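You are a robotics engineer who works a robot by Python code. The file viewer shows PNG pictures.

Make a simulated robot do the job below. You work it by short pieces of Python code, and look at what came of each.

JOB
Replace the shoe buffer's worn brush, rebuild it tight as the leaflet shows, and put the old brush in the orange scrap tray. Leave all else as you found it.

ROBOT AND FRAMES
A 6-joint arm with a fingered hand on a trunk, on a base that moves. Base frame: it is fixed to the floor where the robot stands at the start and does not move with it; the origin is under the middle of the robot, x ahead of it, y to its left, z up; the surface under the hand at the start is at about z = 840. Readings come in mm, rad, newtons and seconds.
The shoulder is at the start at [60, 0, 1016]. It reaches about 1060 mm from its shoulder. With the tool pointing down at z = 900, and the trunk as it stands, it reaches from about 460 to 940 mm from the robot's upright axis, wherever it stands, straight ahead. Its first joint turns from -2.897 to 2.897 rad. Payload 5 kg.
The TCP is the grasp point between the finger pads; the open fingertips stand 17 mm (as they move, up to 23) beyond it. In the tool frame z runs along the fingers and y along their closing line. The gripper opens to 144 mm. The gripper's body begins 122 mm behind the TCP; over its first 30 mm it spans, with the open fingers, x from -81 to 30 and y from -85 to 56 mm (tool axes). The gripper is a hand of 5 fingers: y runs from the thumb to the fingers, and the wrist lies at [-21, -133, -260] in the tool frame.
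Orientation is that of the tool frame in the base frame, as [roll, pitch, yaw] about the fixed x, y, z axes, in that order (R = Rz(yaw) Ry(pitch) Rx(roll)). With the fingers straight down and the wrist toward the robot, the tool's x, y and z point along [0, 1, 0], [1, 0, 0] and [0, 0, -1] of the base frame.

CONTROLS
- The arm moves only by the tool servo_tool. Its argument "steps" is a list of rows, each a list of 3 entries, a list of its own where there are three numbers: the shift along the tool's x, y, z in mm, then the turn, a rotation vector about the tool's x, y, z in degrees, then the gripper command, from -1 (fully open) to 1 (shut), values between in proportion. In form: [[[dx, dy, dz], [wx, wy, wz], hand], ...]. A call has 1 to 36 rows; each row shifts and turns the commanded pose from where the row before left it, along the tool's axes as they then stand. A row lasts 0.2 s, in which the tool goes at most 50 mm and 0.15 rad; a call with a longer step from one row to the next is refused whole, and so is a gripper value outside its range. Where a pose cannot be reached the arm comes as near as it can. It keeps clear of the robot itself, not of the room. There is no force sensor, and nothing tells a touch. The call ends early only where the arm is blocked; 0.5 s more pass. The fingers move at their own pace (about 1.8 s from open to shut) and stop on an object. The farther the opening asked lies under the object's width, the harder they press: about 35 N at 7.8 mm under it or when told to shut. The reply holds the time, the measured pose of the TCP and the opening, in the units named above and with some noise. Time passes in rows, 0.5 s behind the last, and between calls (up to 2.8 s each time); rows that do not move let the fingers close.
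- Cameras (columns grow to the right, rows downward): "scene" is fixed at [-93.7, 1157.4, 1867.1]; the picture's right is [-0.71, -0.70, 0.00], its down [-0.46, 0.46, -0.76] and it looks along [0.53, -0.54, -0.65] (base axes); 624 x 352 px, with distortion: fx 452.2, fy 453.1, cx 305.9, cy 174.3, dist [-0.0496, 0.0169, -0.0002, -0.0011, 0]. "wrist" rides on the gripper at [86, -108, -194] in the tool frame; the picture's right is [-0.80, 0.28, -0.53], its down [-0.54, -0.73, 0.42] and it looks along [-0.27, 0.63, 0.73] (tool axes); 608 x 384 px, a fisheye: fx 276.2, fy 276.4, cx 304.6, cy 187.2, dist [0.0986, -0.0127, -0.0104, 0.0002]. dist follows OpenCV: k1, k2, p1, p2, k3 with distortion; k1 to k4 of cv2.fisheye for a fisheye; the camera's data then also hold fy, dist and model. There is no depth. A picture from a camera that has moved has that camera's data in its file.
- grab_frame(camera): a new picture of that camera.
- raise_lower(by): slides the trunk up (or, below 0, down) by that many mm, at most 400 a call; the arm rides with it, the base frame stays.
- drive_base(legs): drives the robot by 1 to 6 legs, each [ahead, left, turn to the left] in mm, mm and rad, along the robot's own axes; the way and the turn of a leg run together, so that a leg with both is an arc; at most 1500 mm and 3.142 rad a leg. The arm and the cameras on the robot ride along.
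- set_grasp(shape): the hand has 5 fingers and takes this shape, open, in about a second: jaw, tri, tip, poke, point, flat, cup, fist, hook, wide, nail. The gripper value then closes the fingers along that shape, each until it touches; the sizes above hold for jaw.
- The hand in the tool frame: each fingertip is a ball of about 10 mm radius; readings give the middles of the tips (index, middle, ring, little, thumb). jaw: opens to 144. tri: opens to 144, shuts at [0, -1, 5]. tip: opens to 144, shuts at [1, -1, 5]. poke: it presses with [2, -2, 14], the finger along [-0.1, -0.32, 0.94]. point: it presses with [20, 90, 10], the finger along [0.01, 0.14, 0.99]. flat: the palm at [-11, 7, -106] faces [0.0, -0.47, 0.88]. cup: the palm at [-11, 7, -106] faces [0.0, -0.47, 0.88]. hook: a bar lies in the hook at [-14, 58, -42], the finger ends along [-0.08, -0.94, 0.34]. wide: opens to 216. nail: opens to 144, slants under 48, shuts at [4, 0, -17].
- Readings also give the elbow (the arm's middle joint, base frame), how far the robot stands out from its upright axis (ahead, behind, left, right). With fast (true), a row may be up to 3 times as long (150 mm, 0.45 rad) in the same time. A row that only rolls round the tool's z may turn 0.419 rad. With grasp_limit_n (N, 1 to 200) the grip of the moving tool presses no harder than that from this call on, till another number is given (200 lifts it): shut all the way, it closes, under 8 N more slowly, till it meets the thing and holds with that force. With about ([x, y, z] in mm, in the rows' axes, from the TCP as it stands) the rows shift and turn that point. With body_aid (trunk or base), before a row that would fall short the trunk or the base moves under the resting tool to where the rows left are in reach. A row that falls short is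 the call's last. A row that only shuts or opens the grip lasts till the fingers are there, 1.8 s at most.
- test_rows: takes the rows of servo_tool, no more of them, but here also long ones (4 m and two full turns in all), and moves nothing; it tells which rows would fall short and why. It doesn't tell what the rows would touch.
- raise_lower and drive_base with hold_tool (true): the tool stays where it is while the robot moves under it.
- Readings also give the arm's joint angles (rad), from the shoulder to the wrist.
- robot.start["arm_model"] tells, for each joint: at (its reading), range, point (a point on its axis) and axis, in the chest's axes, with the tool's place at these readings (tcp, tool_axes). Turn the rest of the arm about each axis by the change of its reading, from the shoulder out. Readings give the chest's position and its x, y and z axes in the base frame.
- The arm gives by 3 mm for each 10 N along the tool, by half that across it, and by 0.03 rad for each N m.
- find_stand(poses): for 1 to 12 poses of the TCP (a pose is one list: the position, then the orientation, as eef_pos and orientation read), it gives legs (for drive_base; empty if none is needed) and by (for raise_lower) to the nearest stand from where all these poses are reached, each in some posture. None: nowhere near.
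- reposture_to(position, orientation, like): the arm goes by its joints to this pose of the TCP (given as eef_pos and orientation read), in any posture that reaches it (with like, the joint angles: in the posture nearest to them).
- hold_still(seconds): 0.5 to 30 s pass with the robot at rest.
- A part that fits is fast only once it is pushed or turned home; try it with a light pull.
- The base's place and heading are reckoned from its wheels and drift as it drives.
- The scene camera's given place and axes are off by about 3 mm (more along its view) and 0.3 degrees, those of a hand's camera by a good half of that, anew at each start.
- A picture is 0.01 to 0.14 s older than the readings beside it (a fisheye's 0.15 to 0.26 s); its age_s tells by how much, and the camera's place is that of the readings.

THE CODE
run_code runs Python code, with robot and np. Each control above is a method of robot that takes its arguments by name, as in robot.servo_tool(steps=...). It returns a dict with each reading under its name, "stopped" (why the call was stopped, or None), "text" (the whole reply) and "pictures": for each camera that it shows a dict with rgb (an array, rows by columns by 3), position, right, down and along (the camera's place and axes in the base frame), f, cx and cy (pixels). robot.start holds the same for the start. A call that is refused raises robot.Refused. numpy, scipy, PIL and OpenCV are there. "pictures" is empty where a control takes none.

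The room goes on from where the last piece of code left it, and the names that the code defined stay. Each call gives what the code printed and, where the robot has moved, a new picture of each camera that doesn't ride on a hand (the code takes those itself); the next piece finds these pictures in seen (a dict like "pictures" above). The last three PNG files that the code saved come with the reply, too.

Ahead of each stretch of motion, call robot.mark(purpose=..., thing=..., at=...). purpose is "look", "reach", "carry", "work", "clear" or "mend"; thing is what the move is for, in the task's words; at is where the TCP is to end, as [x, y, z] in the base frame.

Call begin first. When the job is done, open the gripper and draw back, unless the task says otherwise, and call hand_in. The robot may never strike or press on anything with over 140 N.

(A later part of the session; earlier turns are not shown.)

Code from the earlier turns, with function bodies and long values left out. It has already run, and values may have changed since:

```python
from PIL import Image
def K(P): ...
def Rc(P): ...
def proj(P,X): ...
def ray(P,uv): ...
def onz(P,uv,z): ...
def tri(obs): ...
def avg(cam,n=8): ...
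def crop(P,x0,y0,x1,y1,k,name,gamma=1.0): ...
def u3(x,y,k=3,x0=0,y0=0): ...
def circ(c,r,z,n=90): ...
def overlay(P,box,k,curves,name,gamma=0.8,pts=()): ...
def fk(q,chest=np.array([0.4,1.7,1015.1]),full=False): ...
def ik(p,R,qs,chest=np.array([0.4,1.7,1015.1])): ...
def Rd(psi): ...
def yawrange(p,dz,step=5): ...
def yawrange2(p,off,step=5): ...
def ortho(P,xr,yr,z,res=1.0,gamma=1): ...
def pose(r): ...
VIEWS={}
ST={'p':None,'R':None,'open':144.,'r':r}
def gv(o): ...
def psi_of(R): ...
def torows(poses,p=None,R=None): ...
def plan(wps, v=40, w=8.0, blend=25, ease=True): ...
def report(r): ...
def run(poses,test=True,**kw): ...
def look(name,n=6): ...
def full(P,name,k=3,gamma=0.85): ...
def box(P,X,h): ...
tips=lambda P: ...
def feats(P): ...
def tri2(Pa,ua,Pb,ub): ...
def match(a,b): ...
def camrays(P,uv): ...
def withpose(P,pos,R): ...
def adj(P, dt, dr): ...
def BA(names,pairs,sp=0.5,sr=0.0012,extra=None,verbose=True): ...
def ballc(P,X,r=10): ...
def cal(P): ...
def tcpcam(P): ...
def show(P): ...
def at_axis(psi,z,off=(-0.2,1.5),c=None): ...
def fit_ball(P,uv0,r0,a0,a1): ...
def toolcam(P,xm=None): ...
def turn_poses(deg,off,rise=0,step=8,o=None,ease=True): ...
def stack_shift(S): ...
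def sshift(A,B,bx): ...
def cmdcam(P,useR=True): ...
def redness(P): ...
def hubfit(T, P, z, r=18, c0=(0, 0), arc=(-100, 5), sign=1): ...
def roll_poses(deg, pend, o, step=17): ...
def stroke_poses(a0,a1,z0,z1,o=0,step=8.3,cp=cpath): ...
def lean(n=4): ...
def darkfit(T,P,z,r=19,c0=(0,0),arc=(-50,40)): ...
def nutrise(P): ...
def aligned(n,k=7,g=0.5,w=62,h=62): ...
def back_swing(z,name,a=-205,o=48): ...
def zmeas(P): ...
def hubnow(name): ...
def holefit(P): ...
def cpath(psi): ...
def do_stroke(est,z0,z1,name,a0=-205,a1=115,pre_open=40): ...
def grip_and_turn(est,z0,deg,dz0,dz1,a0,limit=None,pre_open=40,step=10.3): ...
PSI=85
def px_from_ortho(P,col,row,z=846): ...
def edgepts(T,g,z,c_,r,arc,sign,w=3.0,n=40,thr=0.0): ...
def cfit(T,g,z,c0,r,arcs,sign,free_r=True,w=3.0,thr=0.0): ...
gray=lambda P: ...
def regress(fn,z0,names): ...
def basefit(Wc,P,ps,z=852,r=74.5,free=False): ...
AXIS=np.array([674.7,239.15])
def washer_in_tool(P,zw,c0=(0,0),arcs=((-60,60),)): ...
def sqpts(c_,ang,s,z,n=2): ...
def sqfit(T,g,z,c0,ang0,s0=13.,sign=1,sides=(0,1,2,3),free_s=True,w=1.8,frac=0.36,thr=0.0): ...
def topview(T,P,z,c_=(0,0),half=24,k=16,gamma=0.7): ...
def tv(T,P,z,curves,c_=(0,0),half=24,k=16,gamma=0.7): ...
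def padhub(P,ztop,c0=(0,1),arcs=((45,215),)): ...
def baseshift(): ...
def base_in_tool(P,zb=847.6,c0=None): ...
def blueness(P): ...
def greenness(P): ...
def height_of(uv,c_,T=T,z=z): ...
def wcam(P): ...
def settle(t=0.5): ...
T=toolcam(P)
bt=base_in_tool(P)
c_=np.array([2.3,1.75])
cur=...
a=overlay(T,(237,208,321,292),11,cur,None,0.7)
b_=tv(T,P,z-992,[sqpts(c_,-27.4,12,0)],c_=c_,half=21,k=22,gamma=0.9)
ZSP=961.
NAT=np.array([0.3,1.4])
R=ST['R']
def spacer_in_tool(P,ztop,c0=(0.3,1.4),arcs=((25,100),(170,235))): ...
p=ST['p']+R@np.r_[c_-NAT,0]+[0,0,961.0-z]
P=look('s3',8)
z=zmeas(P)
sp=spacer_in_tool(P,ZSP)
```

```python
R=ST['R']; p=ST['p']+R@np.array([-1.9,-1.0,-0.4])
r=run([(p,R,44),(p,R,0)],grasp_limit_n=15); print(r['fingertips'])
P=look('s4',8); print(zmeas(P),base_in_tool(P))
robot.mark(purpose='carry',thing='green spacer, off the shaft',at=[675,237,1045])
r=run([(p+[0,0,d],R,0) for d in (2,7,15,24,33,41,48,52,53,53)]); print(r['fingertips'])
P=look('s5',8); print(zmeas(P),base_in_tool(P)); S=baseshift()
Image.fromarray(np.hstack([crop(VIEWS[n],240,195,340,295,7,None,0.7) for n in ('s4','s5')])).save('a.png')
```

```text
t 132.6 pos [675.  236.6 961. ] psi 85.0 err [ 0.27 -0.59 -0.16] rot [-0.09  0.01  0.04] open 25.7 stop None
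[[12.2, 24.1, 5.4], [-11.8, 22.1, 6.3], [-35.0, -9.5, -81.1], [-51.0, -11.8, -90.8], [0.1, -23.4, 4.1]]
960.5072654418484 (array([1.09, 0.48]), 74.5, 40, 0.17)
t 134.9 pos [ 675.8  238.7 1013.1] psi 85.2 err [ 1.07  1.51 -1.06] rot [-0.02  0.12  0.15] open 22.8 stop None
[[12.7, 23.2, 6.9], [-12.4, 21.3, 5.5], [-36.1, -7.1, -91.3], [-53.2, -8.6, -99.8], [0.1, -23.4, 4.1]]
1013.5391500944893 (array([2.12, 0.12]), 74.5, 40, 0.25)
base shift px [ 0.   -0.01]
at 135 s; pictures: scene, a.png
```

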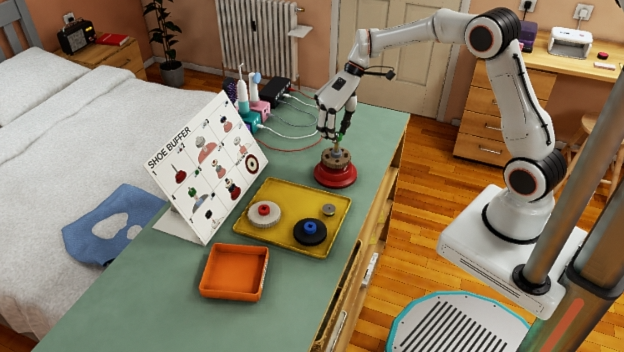

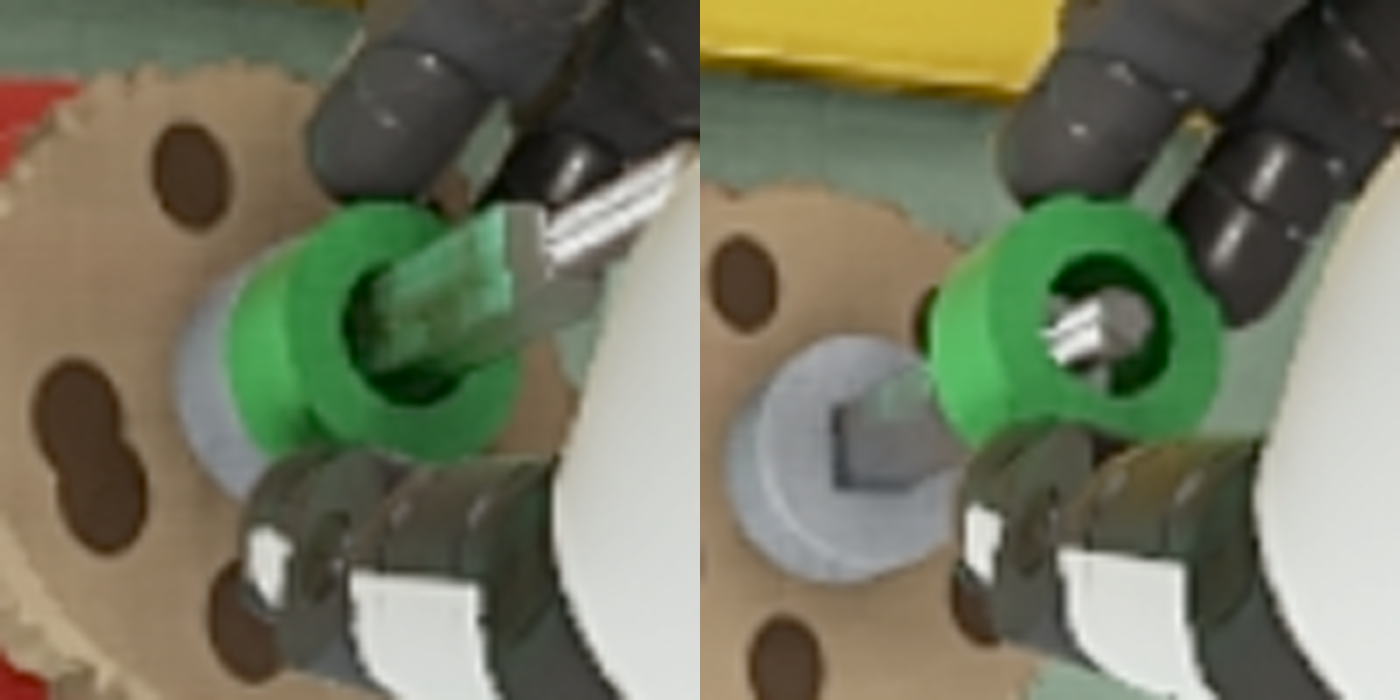

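```python
R=ST['R']; p=ST['p'].copy()
pt,_=at_axis(PSI,862.5,NAT,(645,432))
robot.mark(purpose='carry',thing='green spacer to the yellow tray',at=list(pt))
r=run(plan([(p+[0,0,45],R,0),([650,405,1055],R,0),(pt+[0,0,100],R,0),(pt+[0,0,10],R,0)],v=34,blend=20)+[(pt+[0,0,10],R,0)])
P=look('s6'); show(P); z=zmeas(P); print(r['fingertips'])
p=ST['p']+[0,0,862.0-z]
r=run([(p+[0,0,d],R,0) for d in (5,1.5,0,0)]); P=look('s7',8); show(P); print(r['fingertips'])
Image.fromarray(np.hstack([crop(VIEWS[n],250,195,340,290,7,None,0.6) for n in ('s6','s7')])).save('a.png')
```

```text
t 138.0 pos [643.4 430.7 873.8] psi 85.2 err [-1.78  0.12  1.3 ] rot [-0.02  0.12  0.15] open 24.1 stop None
cam-TCP [641.87 429.12 872.29] -cmd [-3.31 -1.46 -0.21] rot [-0.16  0.15  0.19]
[[12.1, 23.6, 6.3], [-12.8, 20.4, 5.6], [-34.9, -6.2, -92.1], [-53.2, -8.6, -99.8], [0.1, -21.8, 3.6]]
t 139.0 pos [644.7 430.  861.1] psi 85.1 err [-0.48 -0.58 -0.36] rot [-0.09  0.06  0.1 ] open 24.1 stop None
cam-TCP [644.15 431.42 862.37] -cmd [-1.03  0.84  0.92] rot [0.   0.02 0.17]
[[12.1, 23.6, 6.3], [-12.8, 20.4, 5.6], [-34.9, -6.2, -92.1], [-53.2, -8.6, -99.8], [0.1, -21.8, 3.6]]
at 139 s; pictures: scene, a.png
```

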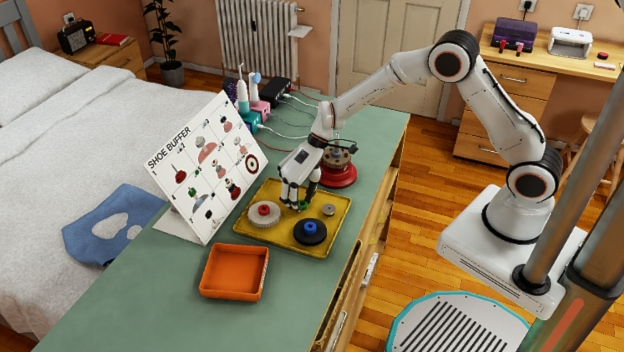

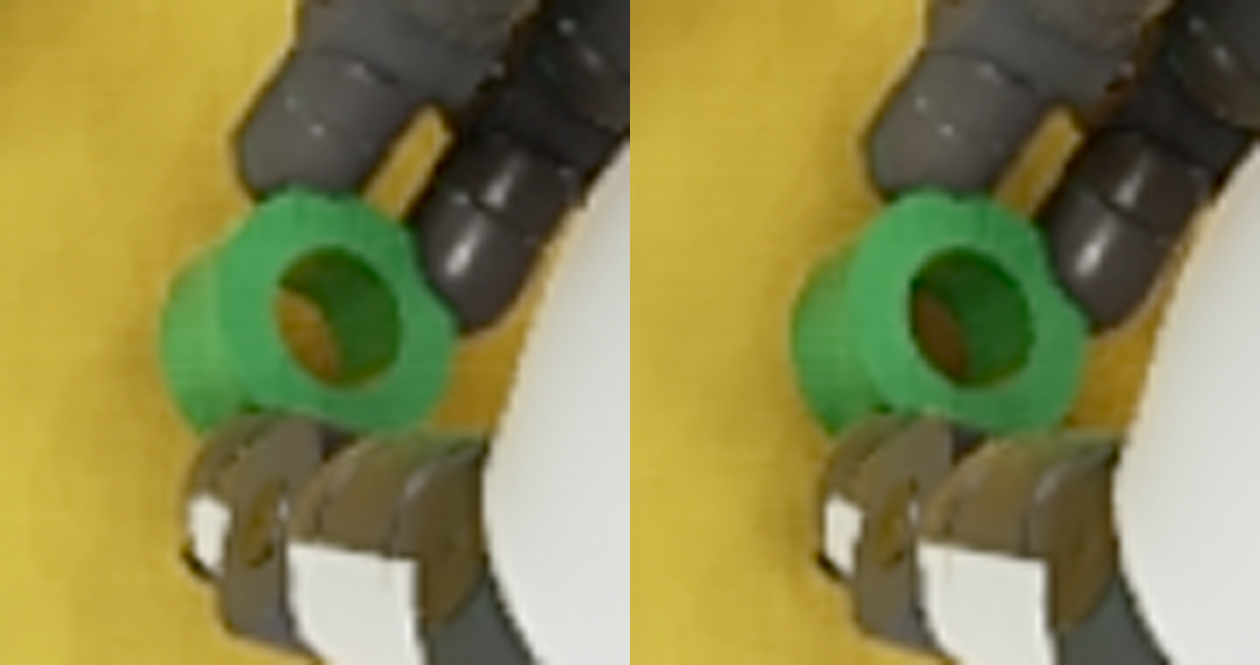

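```python
R=ST['R']; p=ST['p'].copy()
robot.mark(purpose='clear',thing='green spacer',at=list(p+[0,0,40]))
r=run([(p,R,48)]); P=look('s8',8); show(P)
SP_REL=dict(pose=(ST['p'].copy(),ST['R'].copy()),view='s8')
print(cfit(toolcam(P),greenness(P),0,(0.3,1.4),16.6,[(25,100),(170,235)],-1,thr=1))
robot.mark(purpose='reach',thing='worn brush',at=[675,238,946])
ph,R=at_axis(PSI,966,NAT,AXIS)
r=run(plan([(p+[0,0,50],R,48),([650,400,1045],R,56),(ph+[0,10,98],R,60),(ph+[0,0,70],R,60),(ph,R,56)],v=32,blend=18)+[(ph,R,56)]*2)
P=look('o1',10); show(P); z=zmeas(P); T=toolcam(P); bt=base_in_tool(P); print(z,bt)
c_=bt[0]
a=overlay(T,(240,195,340,290),7,[circ(c_,17.8,z-946),circ(c_,17.8,z-931),sqpts(c_,-27.4,13,z-946),sqpts(c_,-27.4,12,z-991.5)],None,0.7)
Image.fromarray(np.hstack([crop(VIEWS['s8'],250,195,340,290,7,None,0.6),a])).save('a.png')
```

```text
t 140.8 pos [644.8 430.  861.1] psi 85.1 err [-0.38 -0.58 -0.36] rot [-0.2   0.07  0.1 ] open 47.3 stop None
cam-TCP [644.25 431.42 862.47] -cmd [-0.93  0.84  1.02] rot [-0.05  0.03  0.15]
(array([2.52, 1.93]), 16.88, 80, 0.09)
t 144.4 pos [675.8 236.5 966.7] psi 85.1 err [ 0.92 -1.23  0.7 ] rot [-0.09  0.06  0.1 ] open 56.0 stop None
cam-TCP [675.02 237.09 967.9 ] -cmd [ 0.14 -0.64  1.9 ] rot [-0.06  0.12  0.21]
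967.3001331602502 (array([1.11, 0.55]), 74.5, 40, 0.18)
at 144 s; pictures: scene, a.png
```

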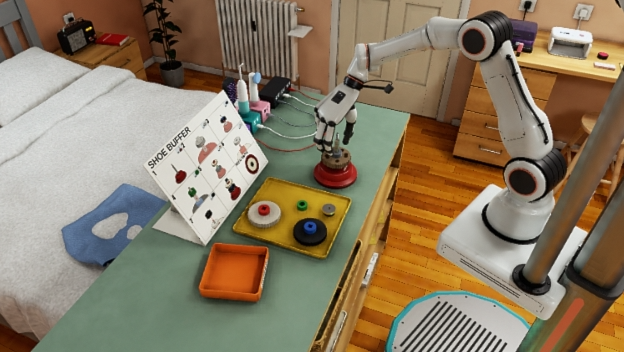

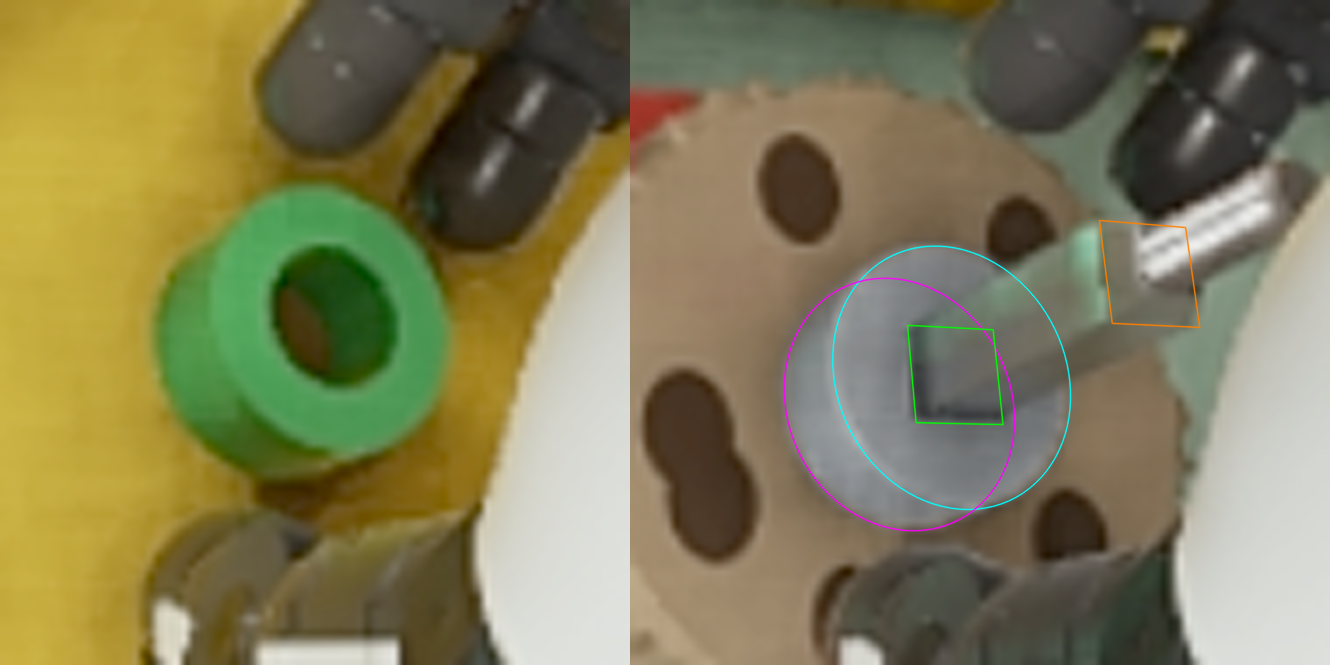

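```python
NAT=np.array([0.3,1.3]); R=ST['R']
p=ST['p']+R@np.r_[c_+[-0.1,0.2]-NAT,0]+[0,0,946.5-z]
r=run([(p+[0,0,d],R,50) for d in (16,9,3.5,0.7,0,0)])
P=look('o2',8); z=zmeas(P); bt=base_in_tool(P); print(z,bt,r['fingertips'])
d=bt[0]+[-0.1,0.2]-NAT; p=ST['p']+R@np.r_[0.85*d,0]+[0,0,np.clip(946.5-z,-1,1)]
r=run([(p,R,44),(p,R,0)],grasp_limit_n=22); print(r['fingertips'])
P=look('o3',8); z=zmeas(P); print(z,base_in_tool(P))
Image.fromarray(np.hstack([crop(VIEWS[n],245,195,340,290,7,None,0.7) for n in ('o2','o3')])).save('a.png')
```

```text
t 145.7 pos [673.9 238.2 947. ] psi 85.1 err [-0.22  0.96  1.8 ] rot [-0.02  0.12  0.1 ] open 49.9 stop None
947.0750808066928 (array([-0.19,  0.35]), 74.5, 40, 0.17) [[12.3, 34.0, 5.1], [-13.4, 35.5, 5.6], [-35.3, -9.5, -79.2], [-51.8, -11.7, -88.0], [-0.1, -36.1, 3.5]]
t 147.0 pos [676.4 236.1 945.6] psi 85.2 err [ 1.84 -0.46  0.98] rot [-0.14  0.13  0.15] open 35.1 stop None
[[11.6, 26.3, 5.2], [-12.3, 26.7, 4.0], [-35.8, -8.9, -87.5], [-50.5, -9.3, -96.2], [0.9, -21.6, 3.9]]
945.4954737622094 (array([0.52, 2.58]), 74.5, 40, 0.18)
at 147 s; pictures: scene, a.png
```

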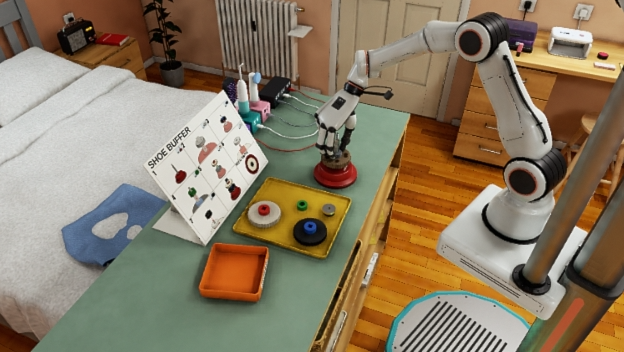

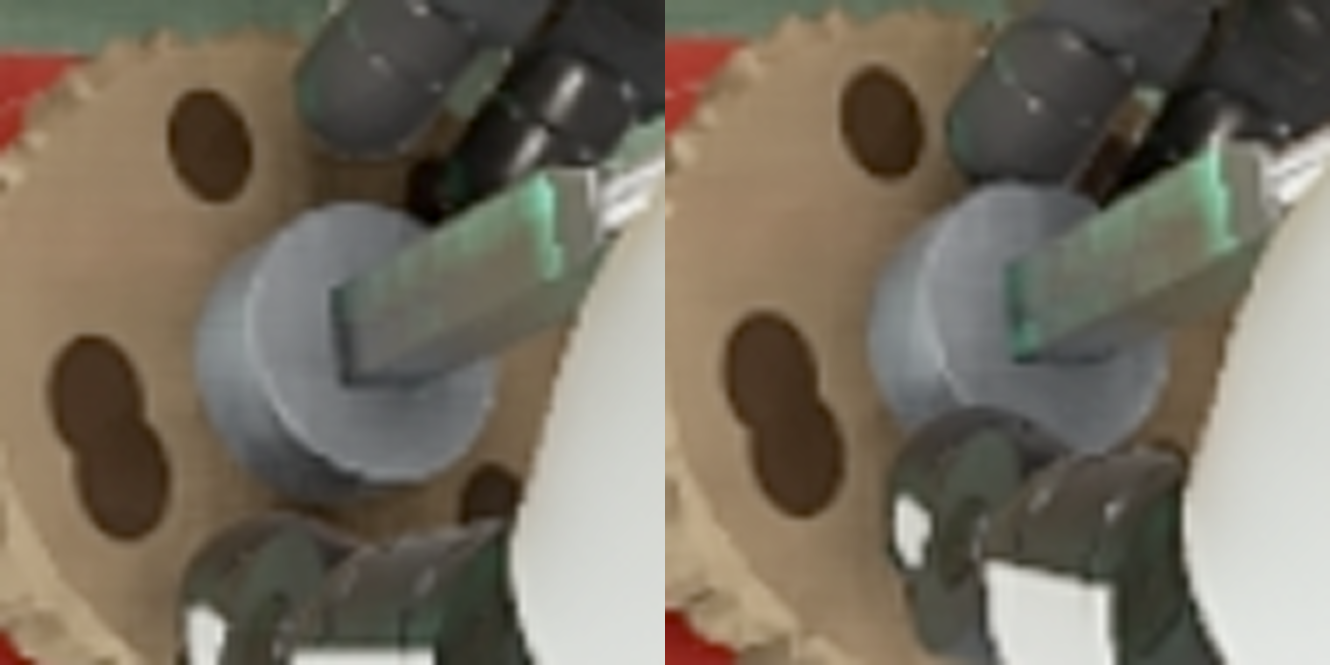

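```python
R=ST['R']; p=ST['p']+R@np.array([0,0.8,0])
r=run([(p,R,0),(p,R,0)],grasp_limit_n=24); print(r['fingertips'])
P=look('o4',8); z=zmeas(P); print(z,base_in_tool(P))
```

```text
t 147.6 pos [676.2 236.6 946. ] psi 85.2 err [ 1.57 -0.76  1.38] rot [-0.13  0.24  0.15] open 32.2 stop None
[[11.6, 25.6, 5.1], [-13.5, 25.3, 4.9], [-34.6, -7.6, -92.3], [-52.5, -8.3, -100.0], [1.4, -23.5, 2.1]]
945.9085731473738 (array([0.7 , 1.74]), 74.5, 40, 0.17)
at 148 s; pictures: scene
```

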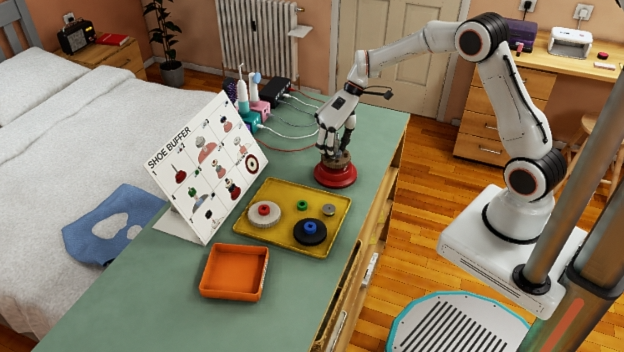

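```python
robot.mark(purpose='carry',thing='worn brush, off the shaft',at=[675,237,1070])
R=ST['R']; p=ST['p'].copy(); dd=R@np.array([1.0,-0.7,0])
r=run([(p+dd*min(1,d/8)+[0,0,d],R,0) for d in (2,6,12,20,28,35,39,40,40)]); print(r['fingertips'])
P=look('o5',8); z=zmeas(P); print(z,base_in_tool(P)); S=baseshift()
Image.fromarray(np.hstack([crop(P,180,195,340,335,5,None,0.7),crop(S,305,110,375,210,7,None,0.7)])).save('a.png')
```

```text
t 149.5 pos [673.  236.4 984.1] psi 85.2 err [-0.57 -0.35 -0.52] rot [-0.2   0.13  0.15] open 31.9 stop None
[[11.6, 25.6, 5.1], [-13.5, 25.3, 4.9], [-34.6, -7.6, -92.3], [-52.5, -8.3, -100.0], [0.3, -22.4, 2.8]]
983.7456348757123 (array([-0.34,  2.12]), 74.5, 40, 0.17)
base shift px [-0.01  0.01]
at 150 s; pictures: scene, a.png
```

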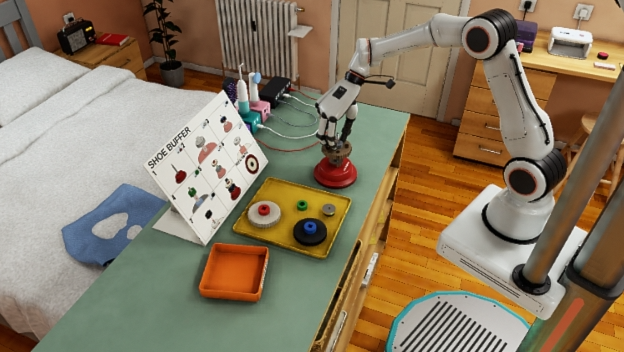

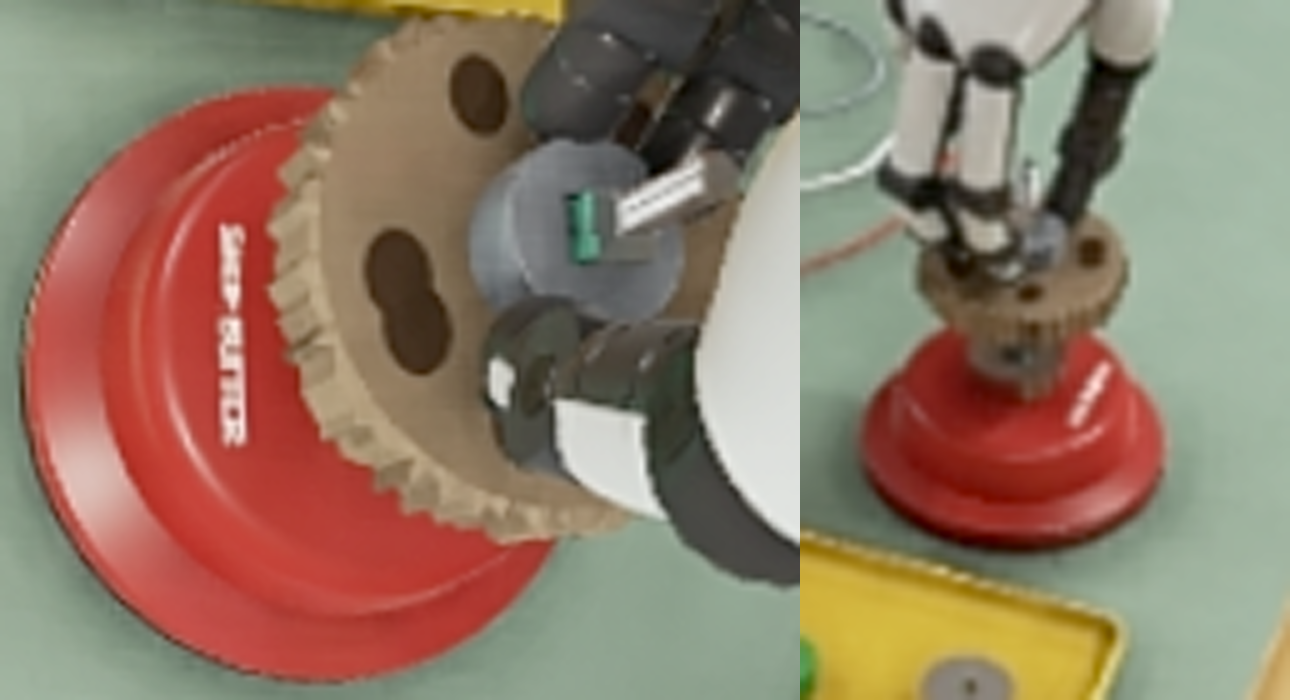

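```python
R=ST['R']; p=ST['p'].copy(); pt,_=at_axis(PSI,882,(0.2,2.3),(589,752))
robot.mark(purpose='carry',thing='worn brush to the orange scrap tray',at=list(pt))
up=[(p+[0,0,d],R,0) for d in (3,9,17,26,36,47,59)]
save=dict(ST); ST['p']=up[-1][0].copy()
rest=plan([(p+[0,0,90],R,0),([640,480,1070],R,0),(pt+[4,-25,130],R,0),(pt+[0,0,45],R,0)],v=40,blend=22); ST.update(save)
r=run(up+rest[1:]+[rest[-1]]); print(r['fingertips'],r['joint angles'])
P=look('o6',8); show(P); full(P,'a.png',2)
S=baseshift(); crop(S,180,115,375,315,5,'b.png',0.7);
```

```text
t 154.7 pos [587.8 748.3 928.5] psi 85.2 err [-1.2  -1.39  1.5 ] rot [-0.19  0.25  0.15] open 31.5 stop None
[[11.6, 25.6, 5.1], [-11.9, 24.7, 4.9], [-35.9, -6.0, -93.6], [-52.5, -8.3, -100.0], [0.7, -21.5, 3.5]] [-0.752, 0.866, 0.0, 1.182, 0.459, 0.82, -1.388]
cam-TCP [587.69 748.69 927.89] -cmd [-1.31 -1.    0.89] rot [-0.16  0.2   0.19]
base shift px [ 0.12 -0.01]
at 155 s; pictures: scene, a.png, b.png
```

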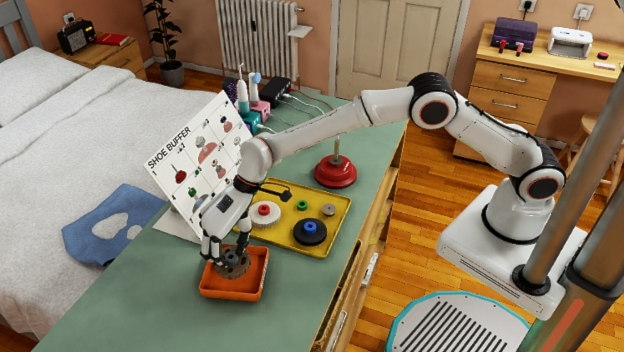

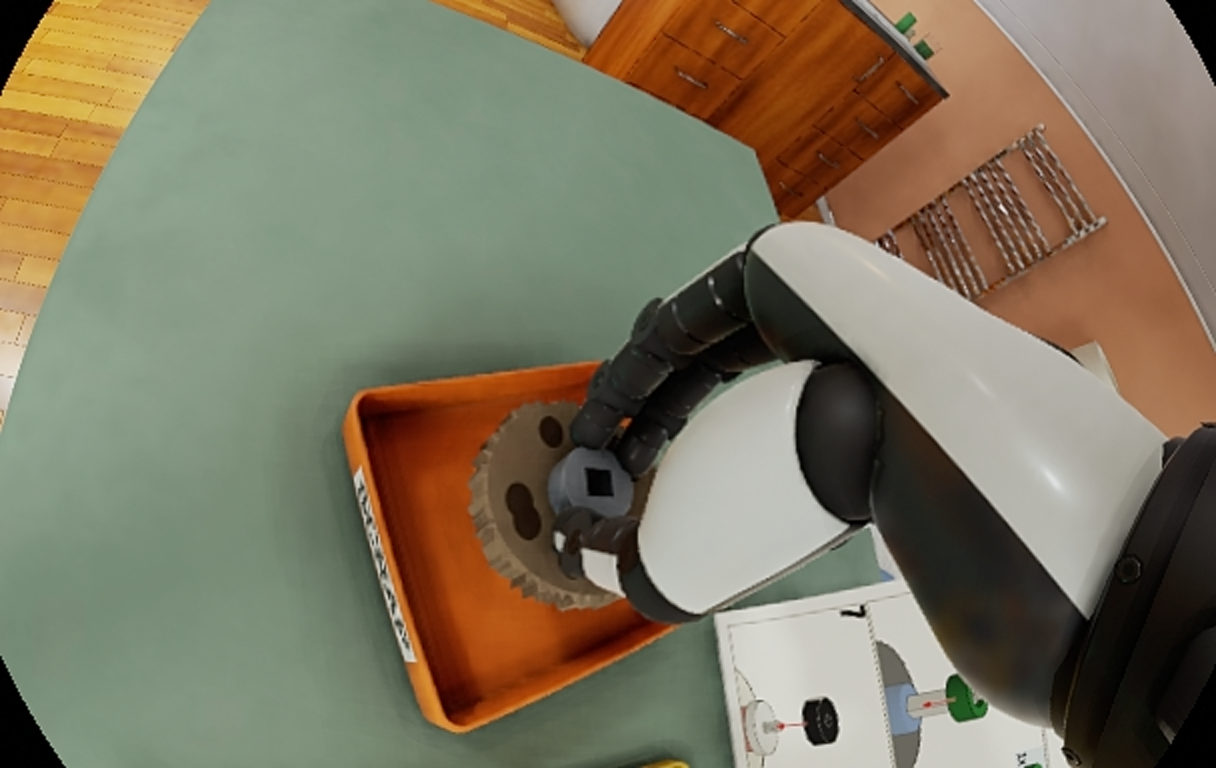

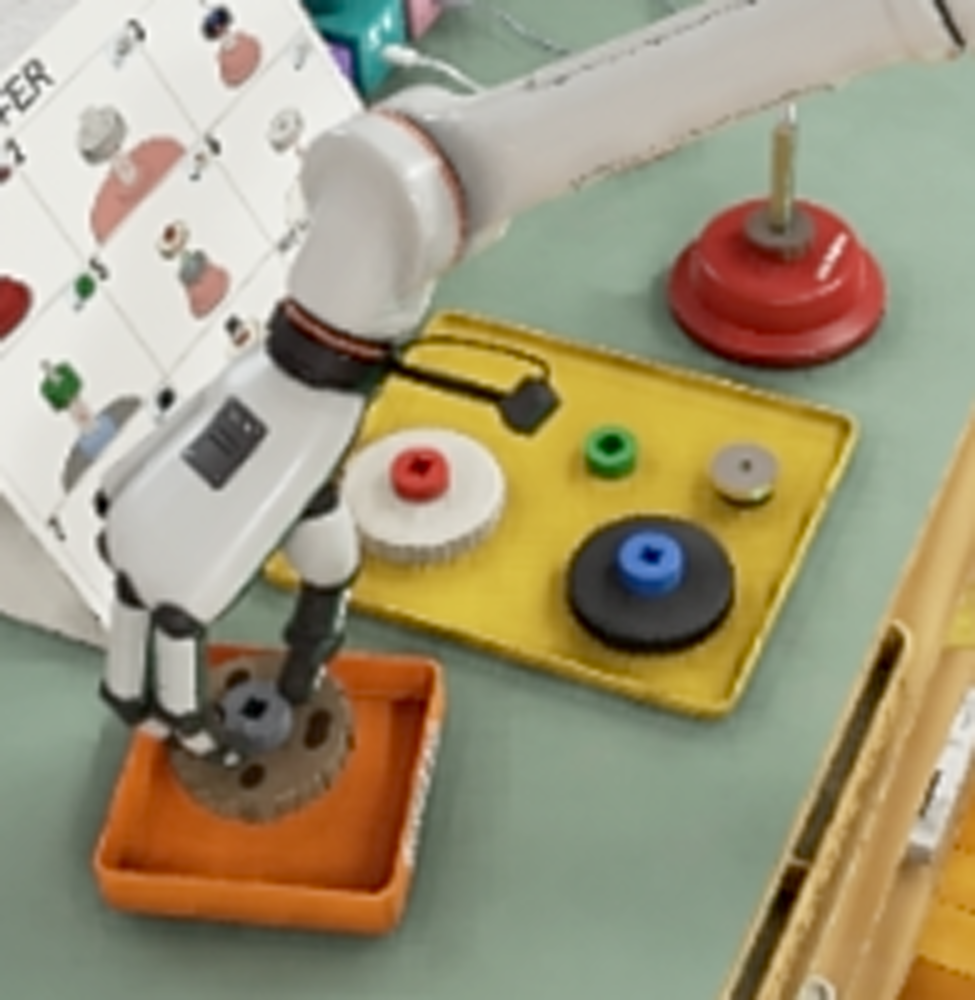

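```python
Q=wcam(P); C=onz(Q,[u3(355,391,2),u3(455,732,2),u3(600,362,2),u3(675,627,2)],874)[:,:2]; print(C)
e1=(C[1]-C[0])/np.linalg.norm(C[1]-C[0]); e2=np.array([-e1[1],e1[0]]); cb=np.array(r['eef_pos'][:2])+(R@[0.2,2.3,0])[:2]
print('side',np.linalg.norm(C[1]-C[0]),'brush centre from the near-left corner',(cb-C[0])@e1,(cb-C[0])@e2)
assert 62<(cb-C[0])@e1<92 and 62<abs((cb-C[0])@e2)<92
p=ST['p']+[0,0,881.5-zmeas(P)]
r=run([(p+[0,0,d],R,0) for d in (40,28,16,7,2,0,0)]); P=look('o7'); show(P); print(r['fingertips'])
robot.mark(purpose='clear',thing='worn brush',at=list(p+[0,0,60]))
r=run([(p,R,52)]); P=look('o8'); show(P)
Image.fromarray(np.hstack([crop(VIEWS[n],215,185,340,315,5,None,0.6) for n in ('o7','o8')])).save('a.png')
```

```text
[[478.08 762.62]
 [577.93 638.08]
 [593.84 854.01]
 [680.47 718.54]]
side 159.62609000853774 brush centre from the near-left corner 78.00504478030186 78.09483828937978
t 156.2 pos [588.8 752.2 883.5] psi 85.1 err [-0.2   2.51  3.19] rot [0.15 0.04 0.1 ] open 32.1 stop None
cam-TCP [589.46 749.68 882.37] -cmd [ 0.46 -0.01  2.07] rot [0.11 0.14 0.16]
[[11.6, 25.6, 5.1], [-13.4, 25.0, 3.1], [-35.9, -6.0, -93.6], [-52.5, -8.3, -100.0], [0.6, -23.4, 2.9]]
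t 157.9 pos [588.5 750.2 881.1] psi 85.2 err [-0.5   0.51  0.79] rot [0.1  0.11 0.15] open 55.4 stop None
cam-TCP [588.95 750.68 881.22] -cmd [-0.05  0.99  0.91] rot [-0.01  0.17  0.17]
at 158 s; pictures: scene, a.png
```

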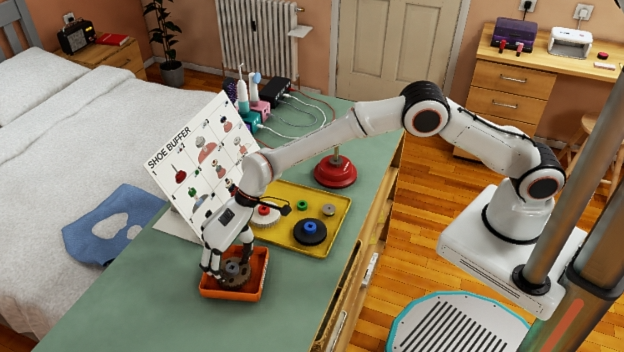

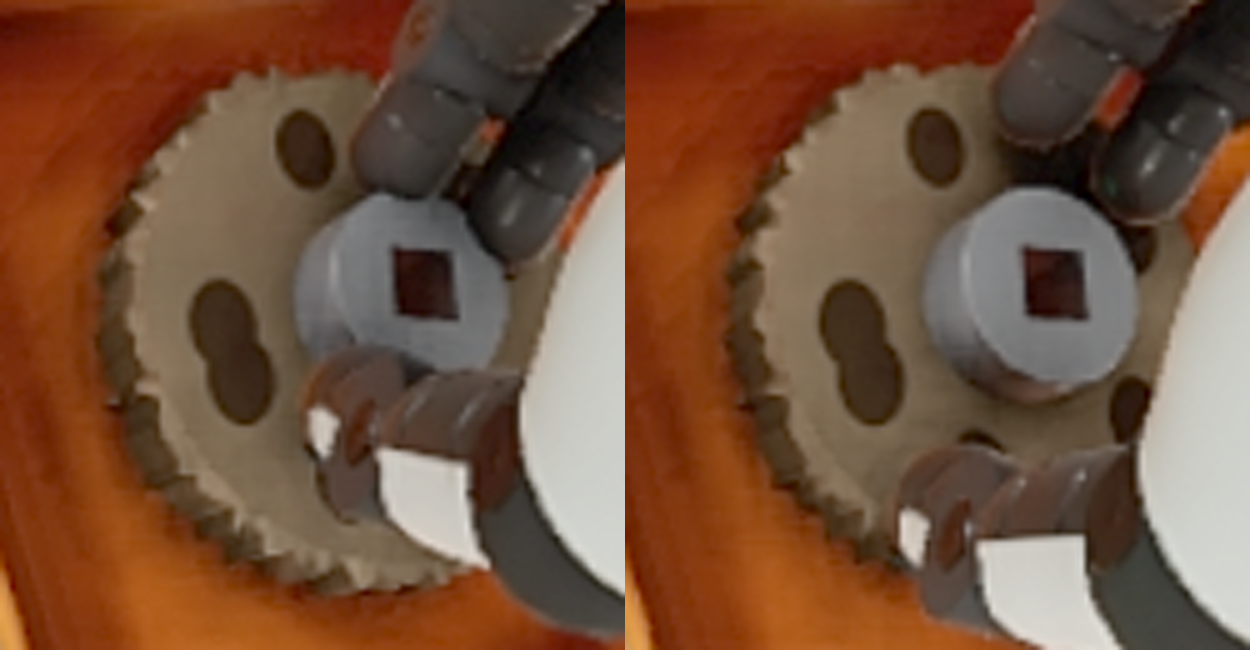

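```python
R=Rd(PSI); p=ST['p'].copy(); NAT=np.array([0.3,1.5]); ph,_=at_axis(PSI,902,NAT,(546,498))
robot.mark(purpose='reach',thing='new brush',at=[546,497,881])
r=run(plan([(p+[0,0,62],R,54),(ph+[0,15,40],R,54),(ph,R,54)],v=34,blend=20)+[(ph,R,54)]*2)
P=look('b1',8); show(P); z=zmeas(P); T=toolcam(P)
def bluehub(P,zt,c0=(0.3,1.5),ang=-27.5):
    T=toolcam(P); g=P['rgb'][...,2].astype(float); return sqfit(T,g,zt,c0,ang,13,thr=1,w=2.5)
sq=bluehub(P,z-880.5); print(z,sq,cfit(T,P['rgb'][...,2].astype(float),z-880.5,sq[0][:2],18,[(50,215)],-1,thr=1))
p=ST['p']+R@np.r_[0.8*(sq[0][:2]-NAT),0]+[0,0,881.3-z]
assert np.linalg.norm(sq[0][:2]-NAT)<5 and sq[1]>30
r=run([(p+[0,0,d],R,52) for d in (16,9,3.5,0.7,0,0)])
P=look('b2',8); z=zmeas(P); sq=bluehub(P,z-880.5); print(z,sq,r['fingertips'])
overlay(toolcam(P),(245,195,340,290),7,[sqpts(sq[0][:2],sq[0][2],13,z-880.5),circ(sq[0][:2],18,z-880.5),circ(sq[0][:2],18,z-865.5)],'a.png',0.6);
```

```text
t 160.9 pos [545.5 498.8 902.5] psi 85.1 err [-0.67  2.32  0.5 ] rot [-0.08  0.12  0.1 ] open 53.5 stop None
cam-TCP [546.19 496.17 901.38] -cmd [ 0.02 -0.31 -0.62] rot [-0.11  0.2   0.19]
901.9402122171898 (array([ 19.57,  -2.15, -24.67,  53.21]), 12, 0.31) (array([-7.63, 12.56]), 25.72, 5, 0.06)
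Traceback (most recent call last):
  File "code69", line 10, in <module>
    assert np.linalg.norm(sq[0][:2]-NAT)<5 and sq[1]>30
           ^^^^^^^^^^^^^^^^^^^^^^^^^^^^^^^^^^^^^^^^^^^^
AssertionError
at 161 s; pictures: scene
```

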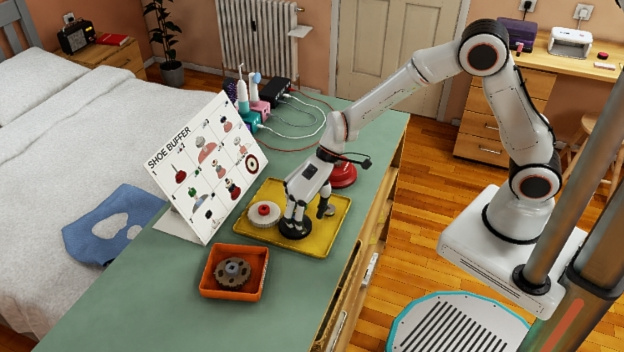

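```python
overlay(T,(235,195,340,300),7,[sqpts((0.3,1.5),-27.5,13,z-880.5),circ((0.3,1.5),18,z-880.5)],'a.png',0.6)
g=P['rgb'][...,2].astype(float)
print(sqfit(T,g,z-880.5,(0.3,1.5),-27.5,13,thr=0.3,w=2.5))
```

```text
(array([-12.69,   3.47, -86.33,  -9.13]), 36, 0.46)
at 161 s; pictures: a.png
```

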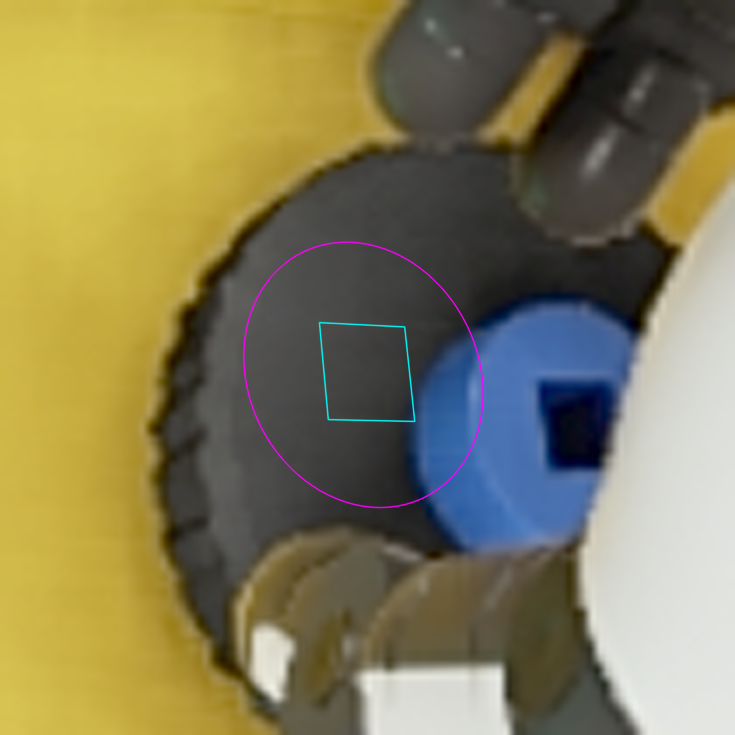

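```python
Sprev=S; S=avg('scene',10)
Image.fromarray(np.hstack([crop(Sprev,185,150,370,315,5,None,0.7),crop(S,185,150,370,315,5,None,0.7)])).save('a.png')
full(P,'b.png',2); print(ST['r']['text'])
```

```text
clock: 160.9
eef_pos: [545.5, 498.8, 902.5]
orientation: [-3.14, -0.002, 3.056]
opening: 53.5
shape: tri
fingertips: [[11.5, 36.3, 5.8], [-12.7, 35.6, 5.1], [-36.1, -9.6, -77.9], [-50.8, -10.9, -87.3], [-0.5, -38.0, 3.8]]
joint angles: [-0.44, 0.471, 0.0, 1.934, 0.831, 0.761, -2.063]
elbow: [276.4, 229.5, 1443.4]
joints allow a turn about the tool's z of: [2.443, -1.222]
trunk travel left (down, up): [-555.0, 35.0]
robot x, y, heading: [40.7, 150.8, 0.005]
stands out: [594.0, 319.0, 436.0, 319.0]
chest position: [41.8, 152.0, 1143.8]
chest axes: [[1.0, -0.0021, -0.0009], [0.0021, 1.0, -0.0012], [0.0009, 0.0012, 1.0]]
at 161 s; pictures: a.png, b.png
```

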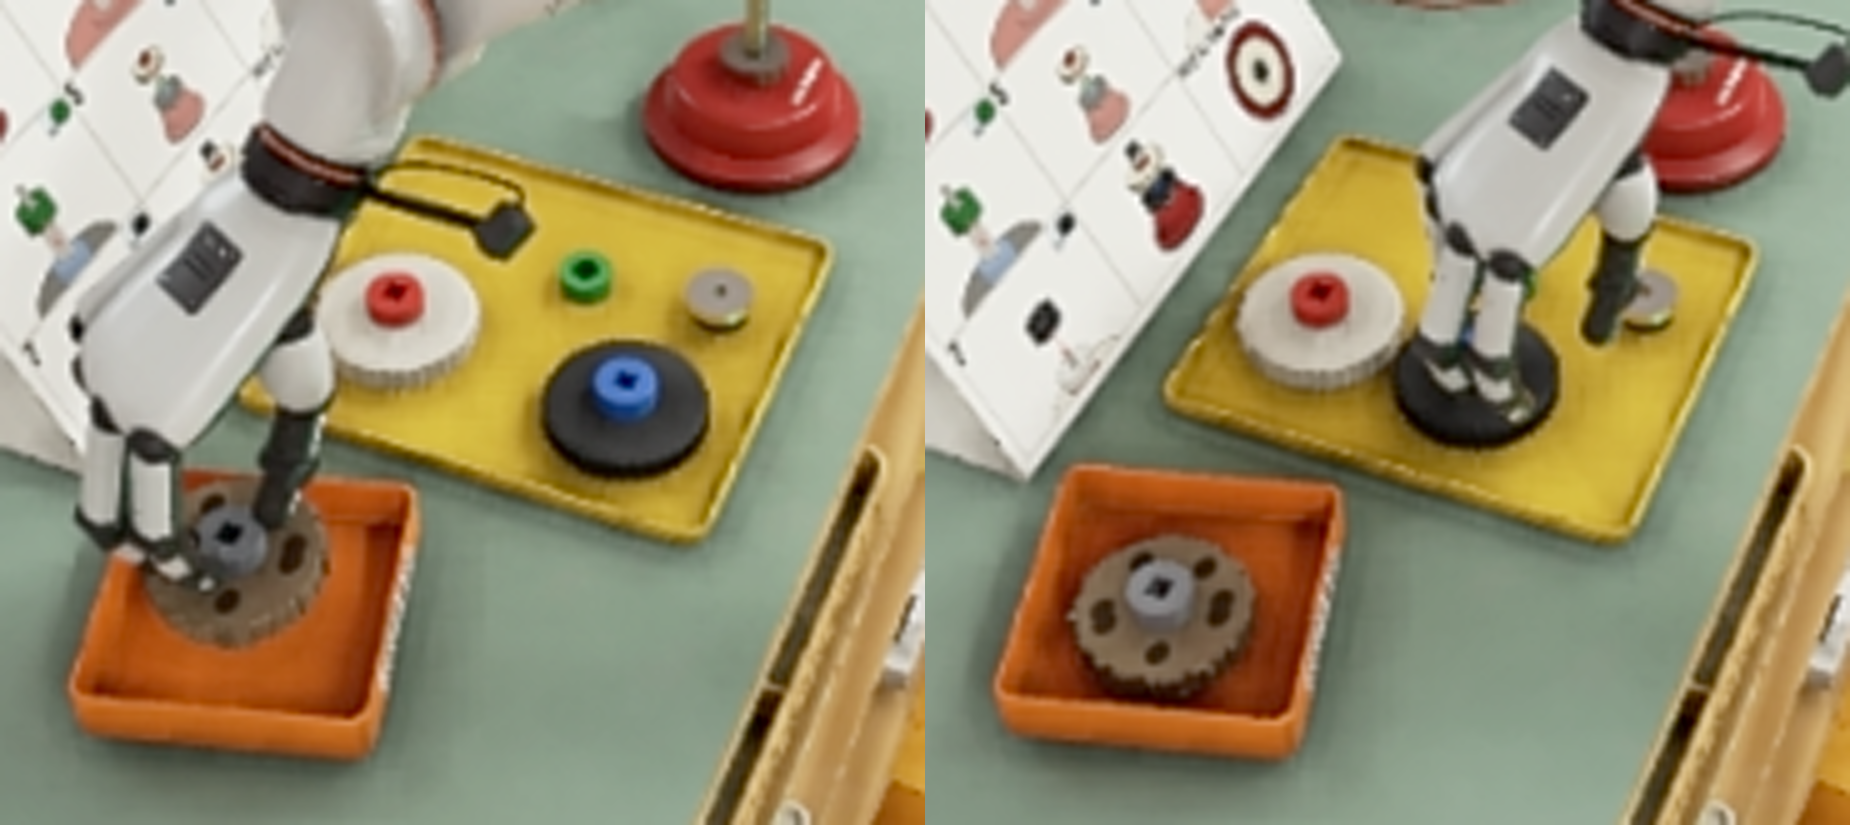

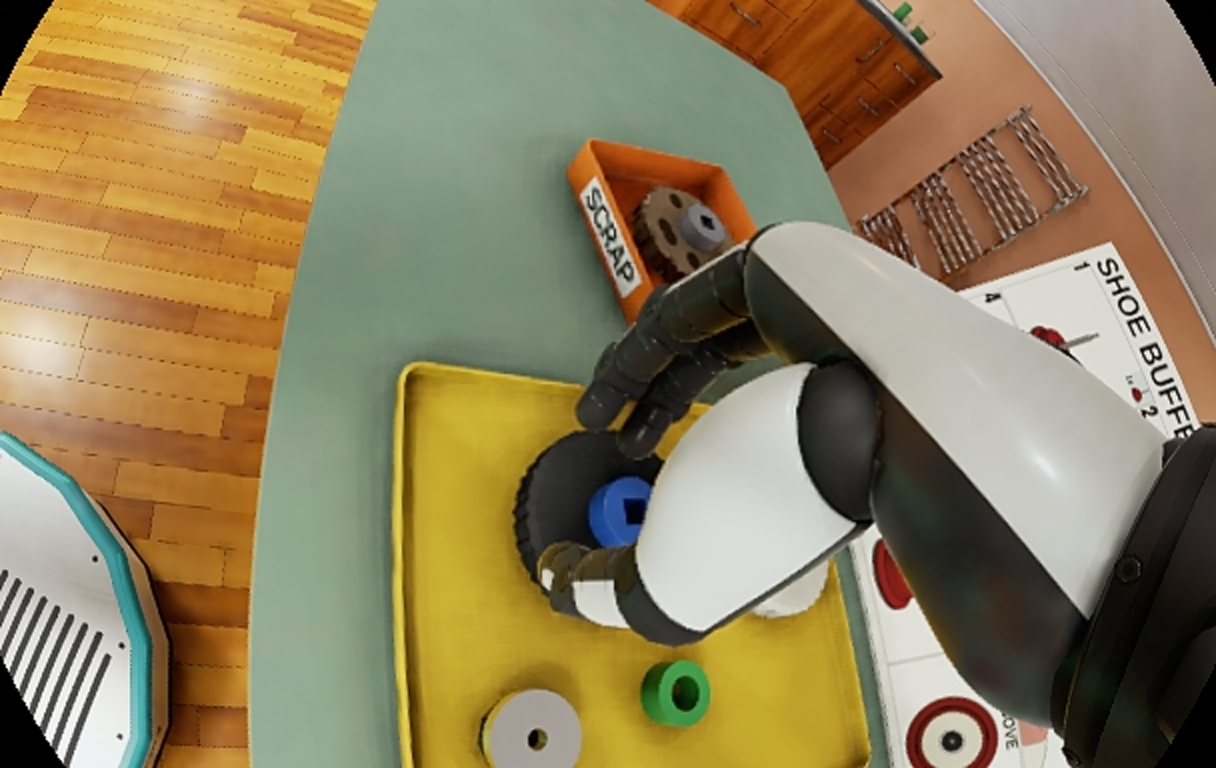

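```python
Q=wcam(P); cb=onz(Q,u3(581,425,7,235,195),880.5)[0]; print(cb)
cb=cfit(Q,P['rgb'][...,2].astype(float),880.5,cb[:2],18,[(40,120)],-1,free_r=False,thr=1); print(cb); cb=cb[0]
R=Rd(PSI); ph,_=at_axis(PSI,901,NAT,cb)
robot.mark(purpose='reach',thing='new brush',at=[float(ph[0]),float(ph[1]),881])
r=run(plan([((ST['p']+ph)/2+[0,0,5],R,54),(ph,R,54)],v=16,blend=10)+[(ph,R,54)]*2)
P=look('b1',8); show(P); z=zmeas(P); T=toolcam(P)
sq=bluehub(P,z-880.5); print(z,sq,cfit(T,P['rgb'][...,2].astype(float),z-880.5,sq[0][:2],18,[(50,215)],-1,thr=1))
overlay(T,(235,195,340,300),7,[sqpts(sq[0][:2],sq[0][2],13,z-880.5),circ(sq[0][:2],18,z-880.5)],'a.png',0.6);
```

```text
[579.19 505.63 880.5 ]
(array([579.11, 505.16]), 18.0, 27, 0.12)
t 162.2 pos [578.7 506.3 901. ] psi 85.2 err [-0.58  2.66  0.  ] rot [-0.14  0.07  0.15] open 53.5 stop None
cam-TCP [579.03 504.58 900.95] -cmd [-0.25  0.93 -0.05] rot [-0.17  0.22  0.2 ]
Traceback (most recent call last):
  File "code72", line 8, in <module>
    sq=bluehub(P,z-880.5); print(z,sq,cfit(T,P['rgb'][...,2].astype(float),z-880.5,sq[0][:2],18,[(50,215)],-1,thr=1))
  File "code69", line 7, in bluehub
    T=toolcam(P); g=P['rgb'][...,2].astype(float); return sqfit(T,g,zt,c0,ang,13,thr=1,w=2.5)
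                                                          ~~~~~^^^^^^^^^^^^^^^^^^^^^^^^^^^^^^
  File "code50", line 17, in sqfit
    s=least_squares(f,v,loss='soft_l1',f_scale=.15); v=s.x.copy()
  File "code50", line 16, in <lambda>
    f=lambda x:((pts-x[:2])*np.c_[np.cos(np.radians(x[2]+90*ks)),np.sin(np.radians(x[2]+90*ks))]).sum(1)-(x[3] if free_s else s0)/2
                 ~~~^~~~~~
ValueError: operands could not be broadcast together with shapes (0,) (2,)
at 162 s; pictures: scene
```

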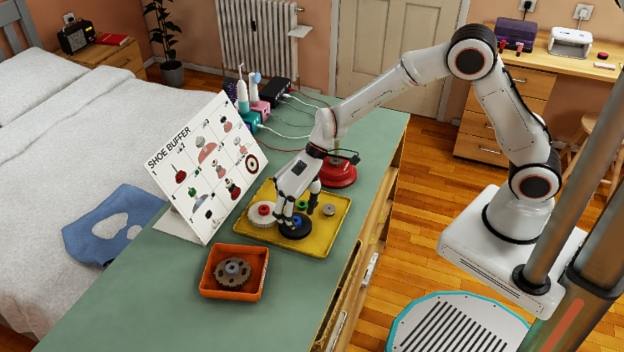

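```python
overlay(T,(235,195,340,300),7,[sqpts((0.3,1.5),-27.5,13,z-880.5),circ((0.3,1.5),18,z-880.5)],'a.png',0.6)
S2=avg('scene',10); crop(S2,235,170,360,260,7,'b.png',0.7);
```

```text
at 162 s; pictures: a.png, b.png
```

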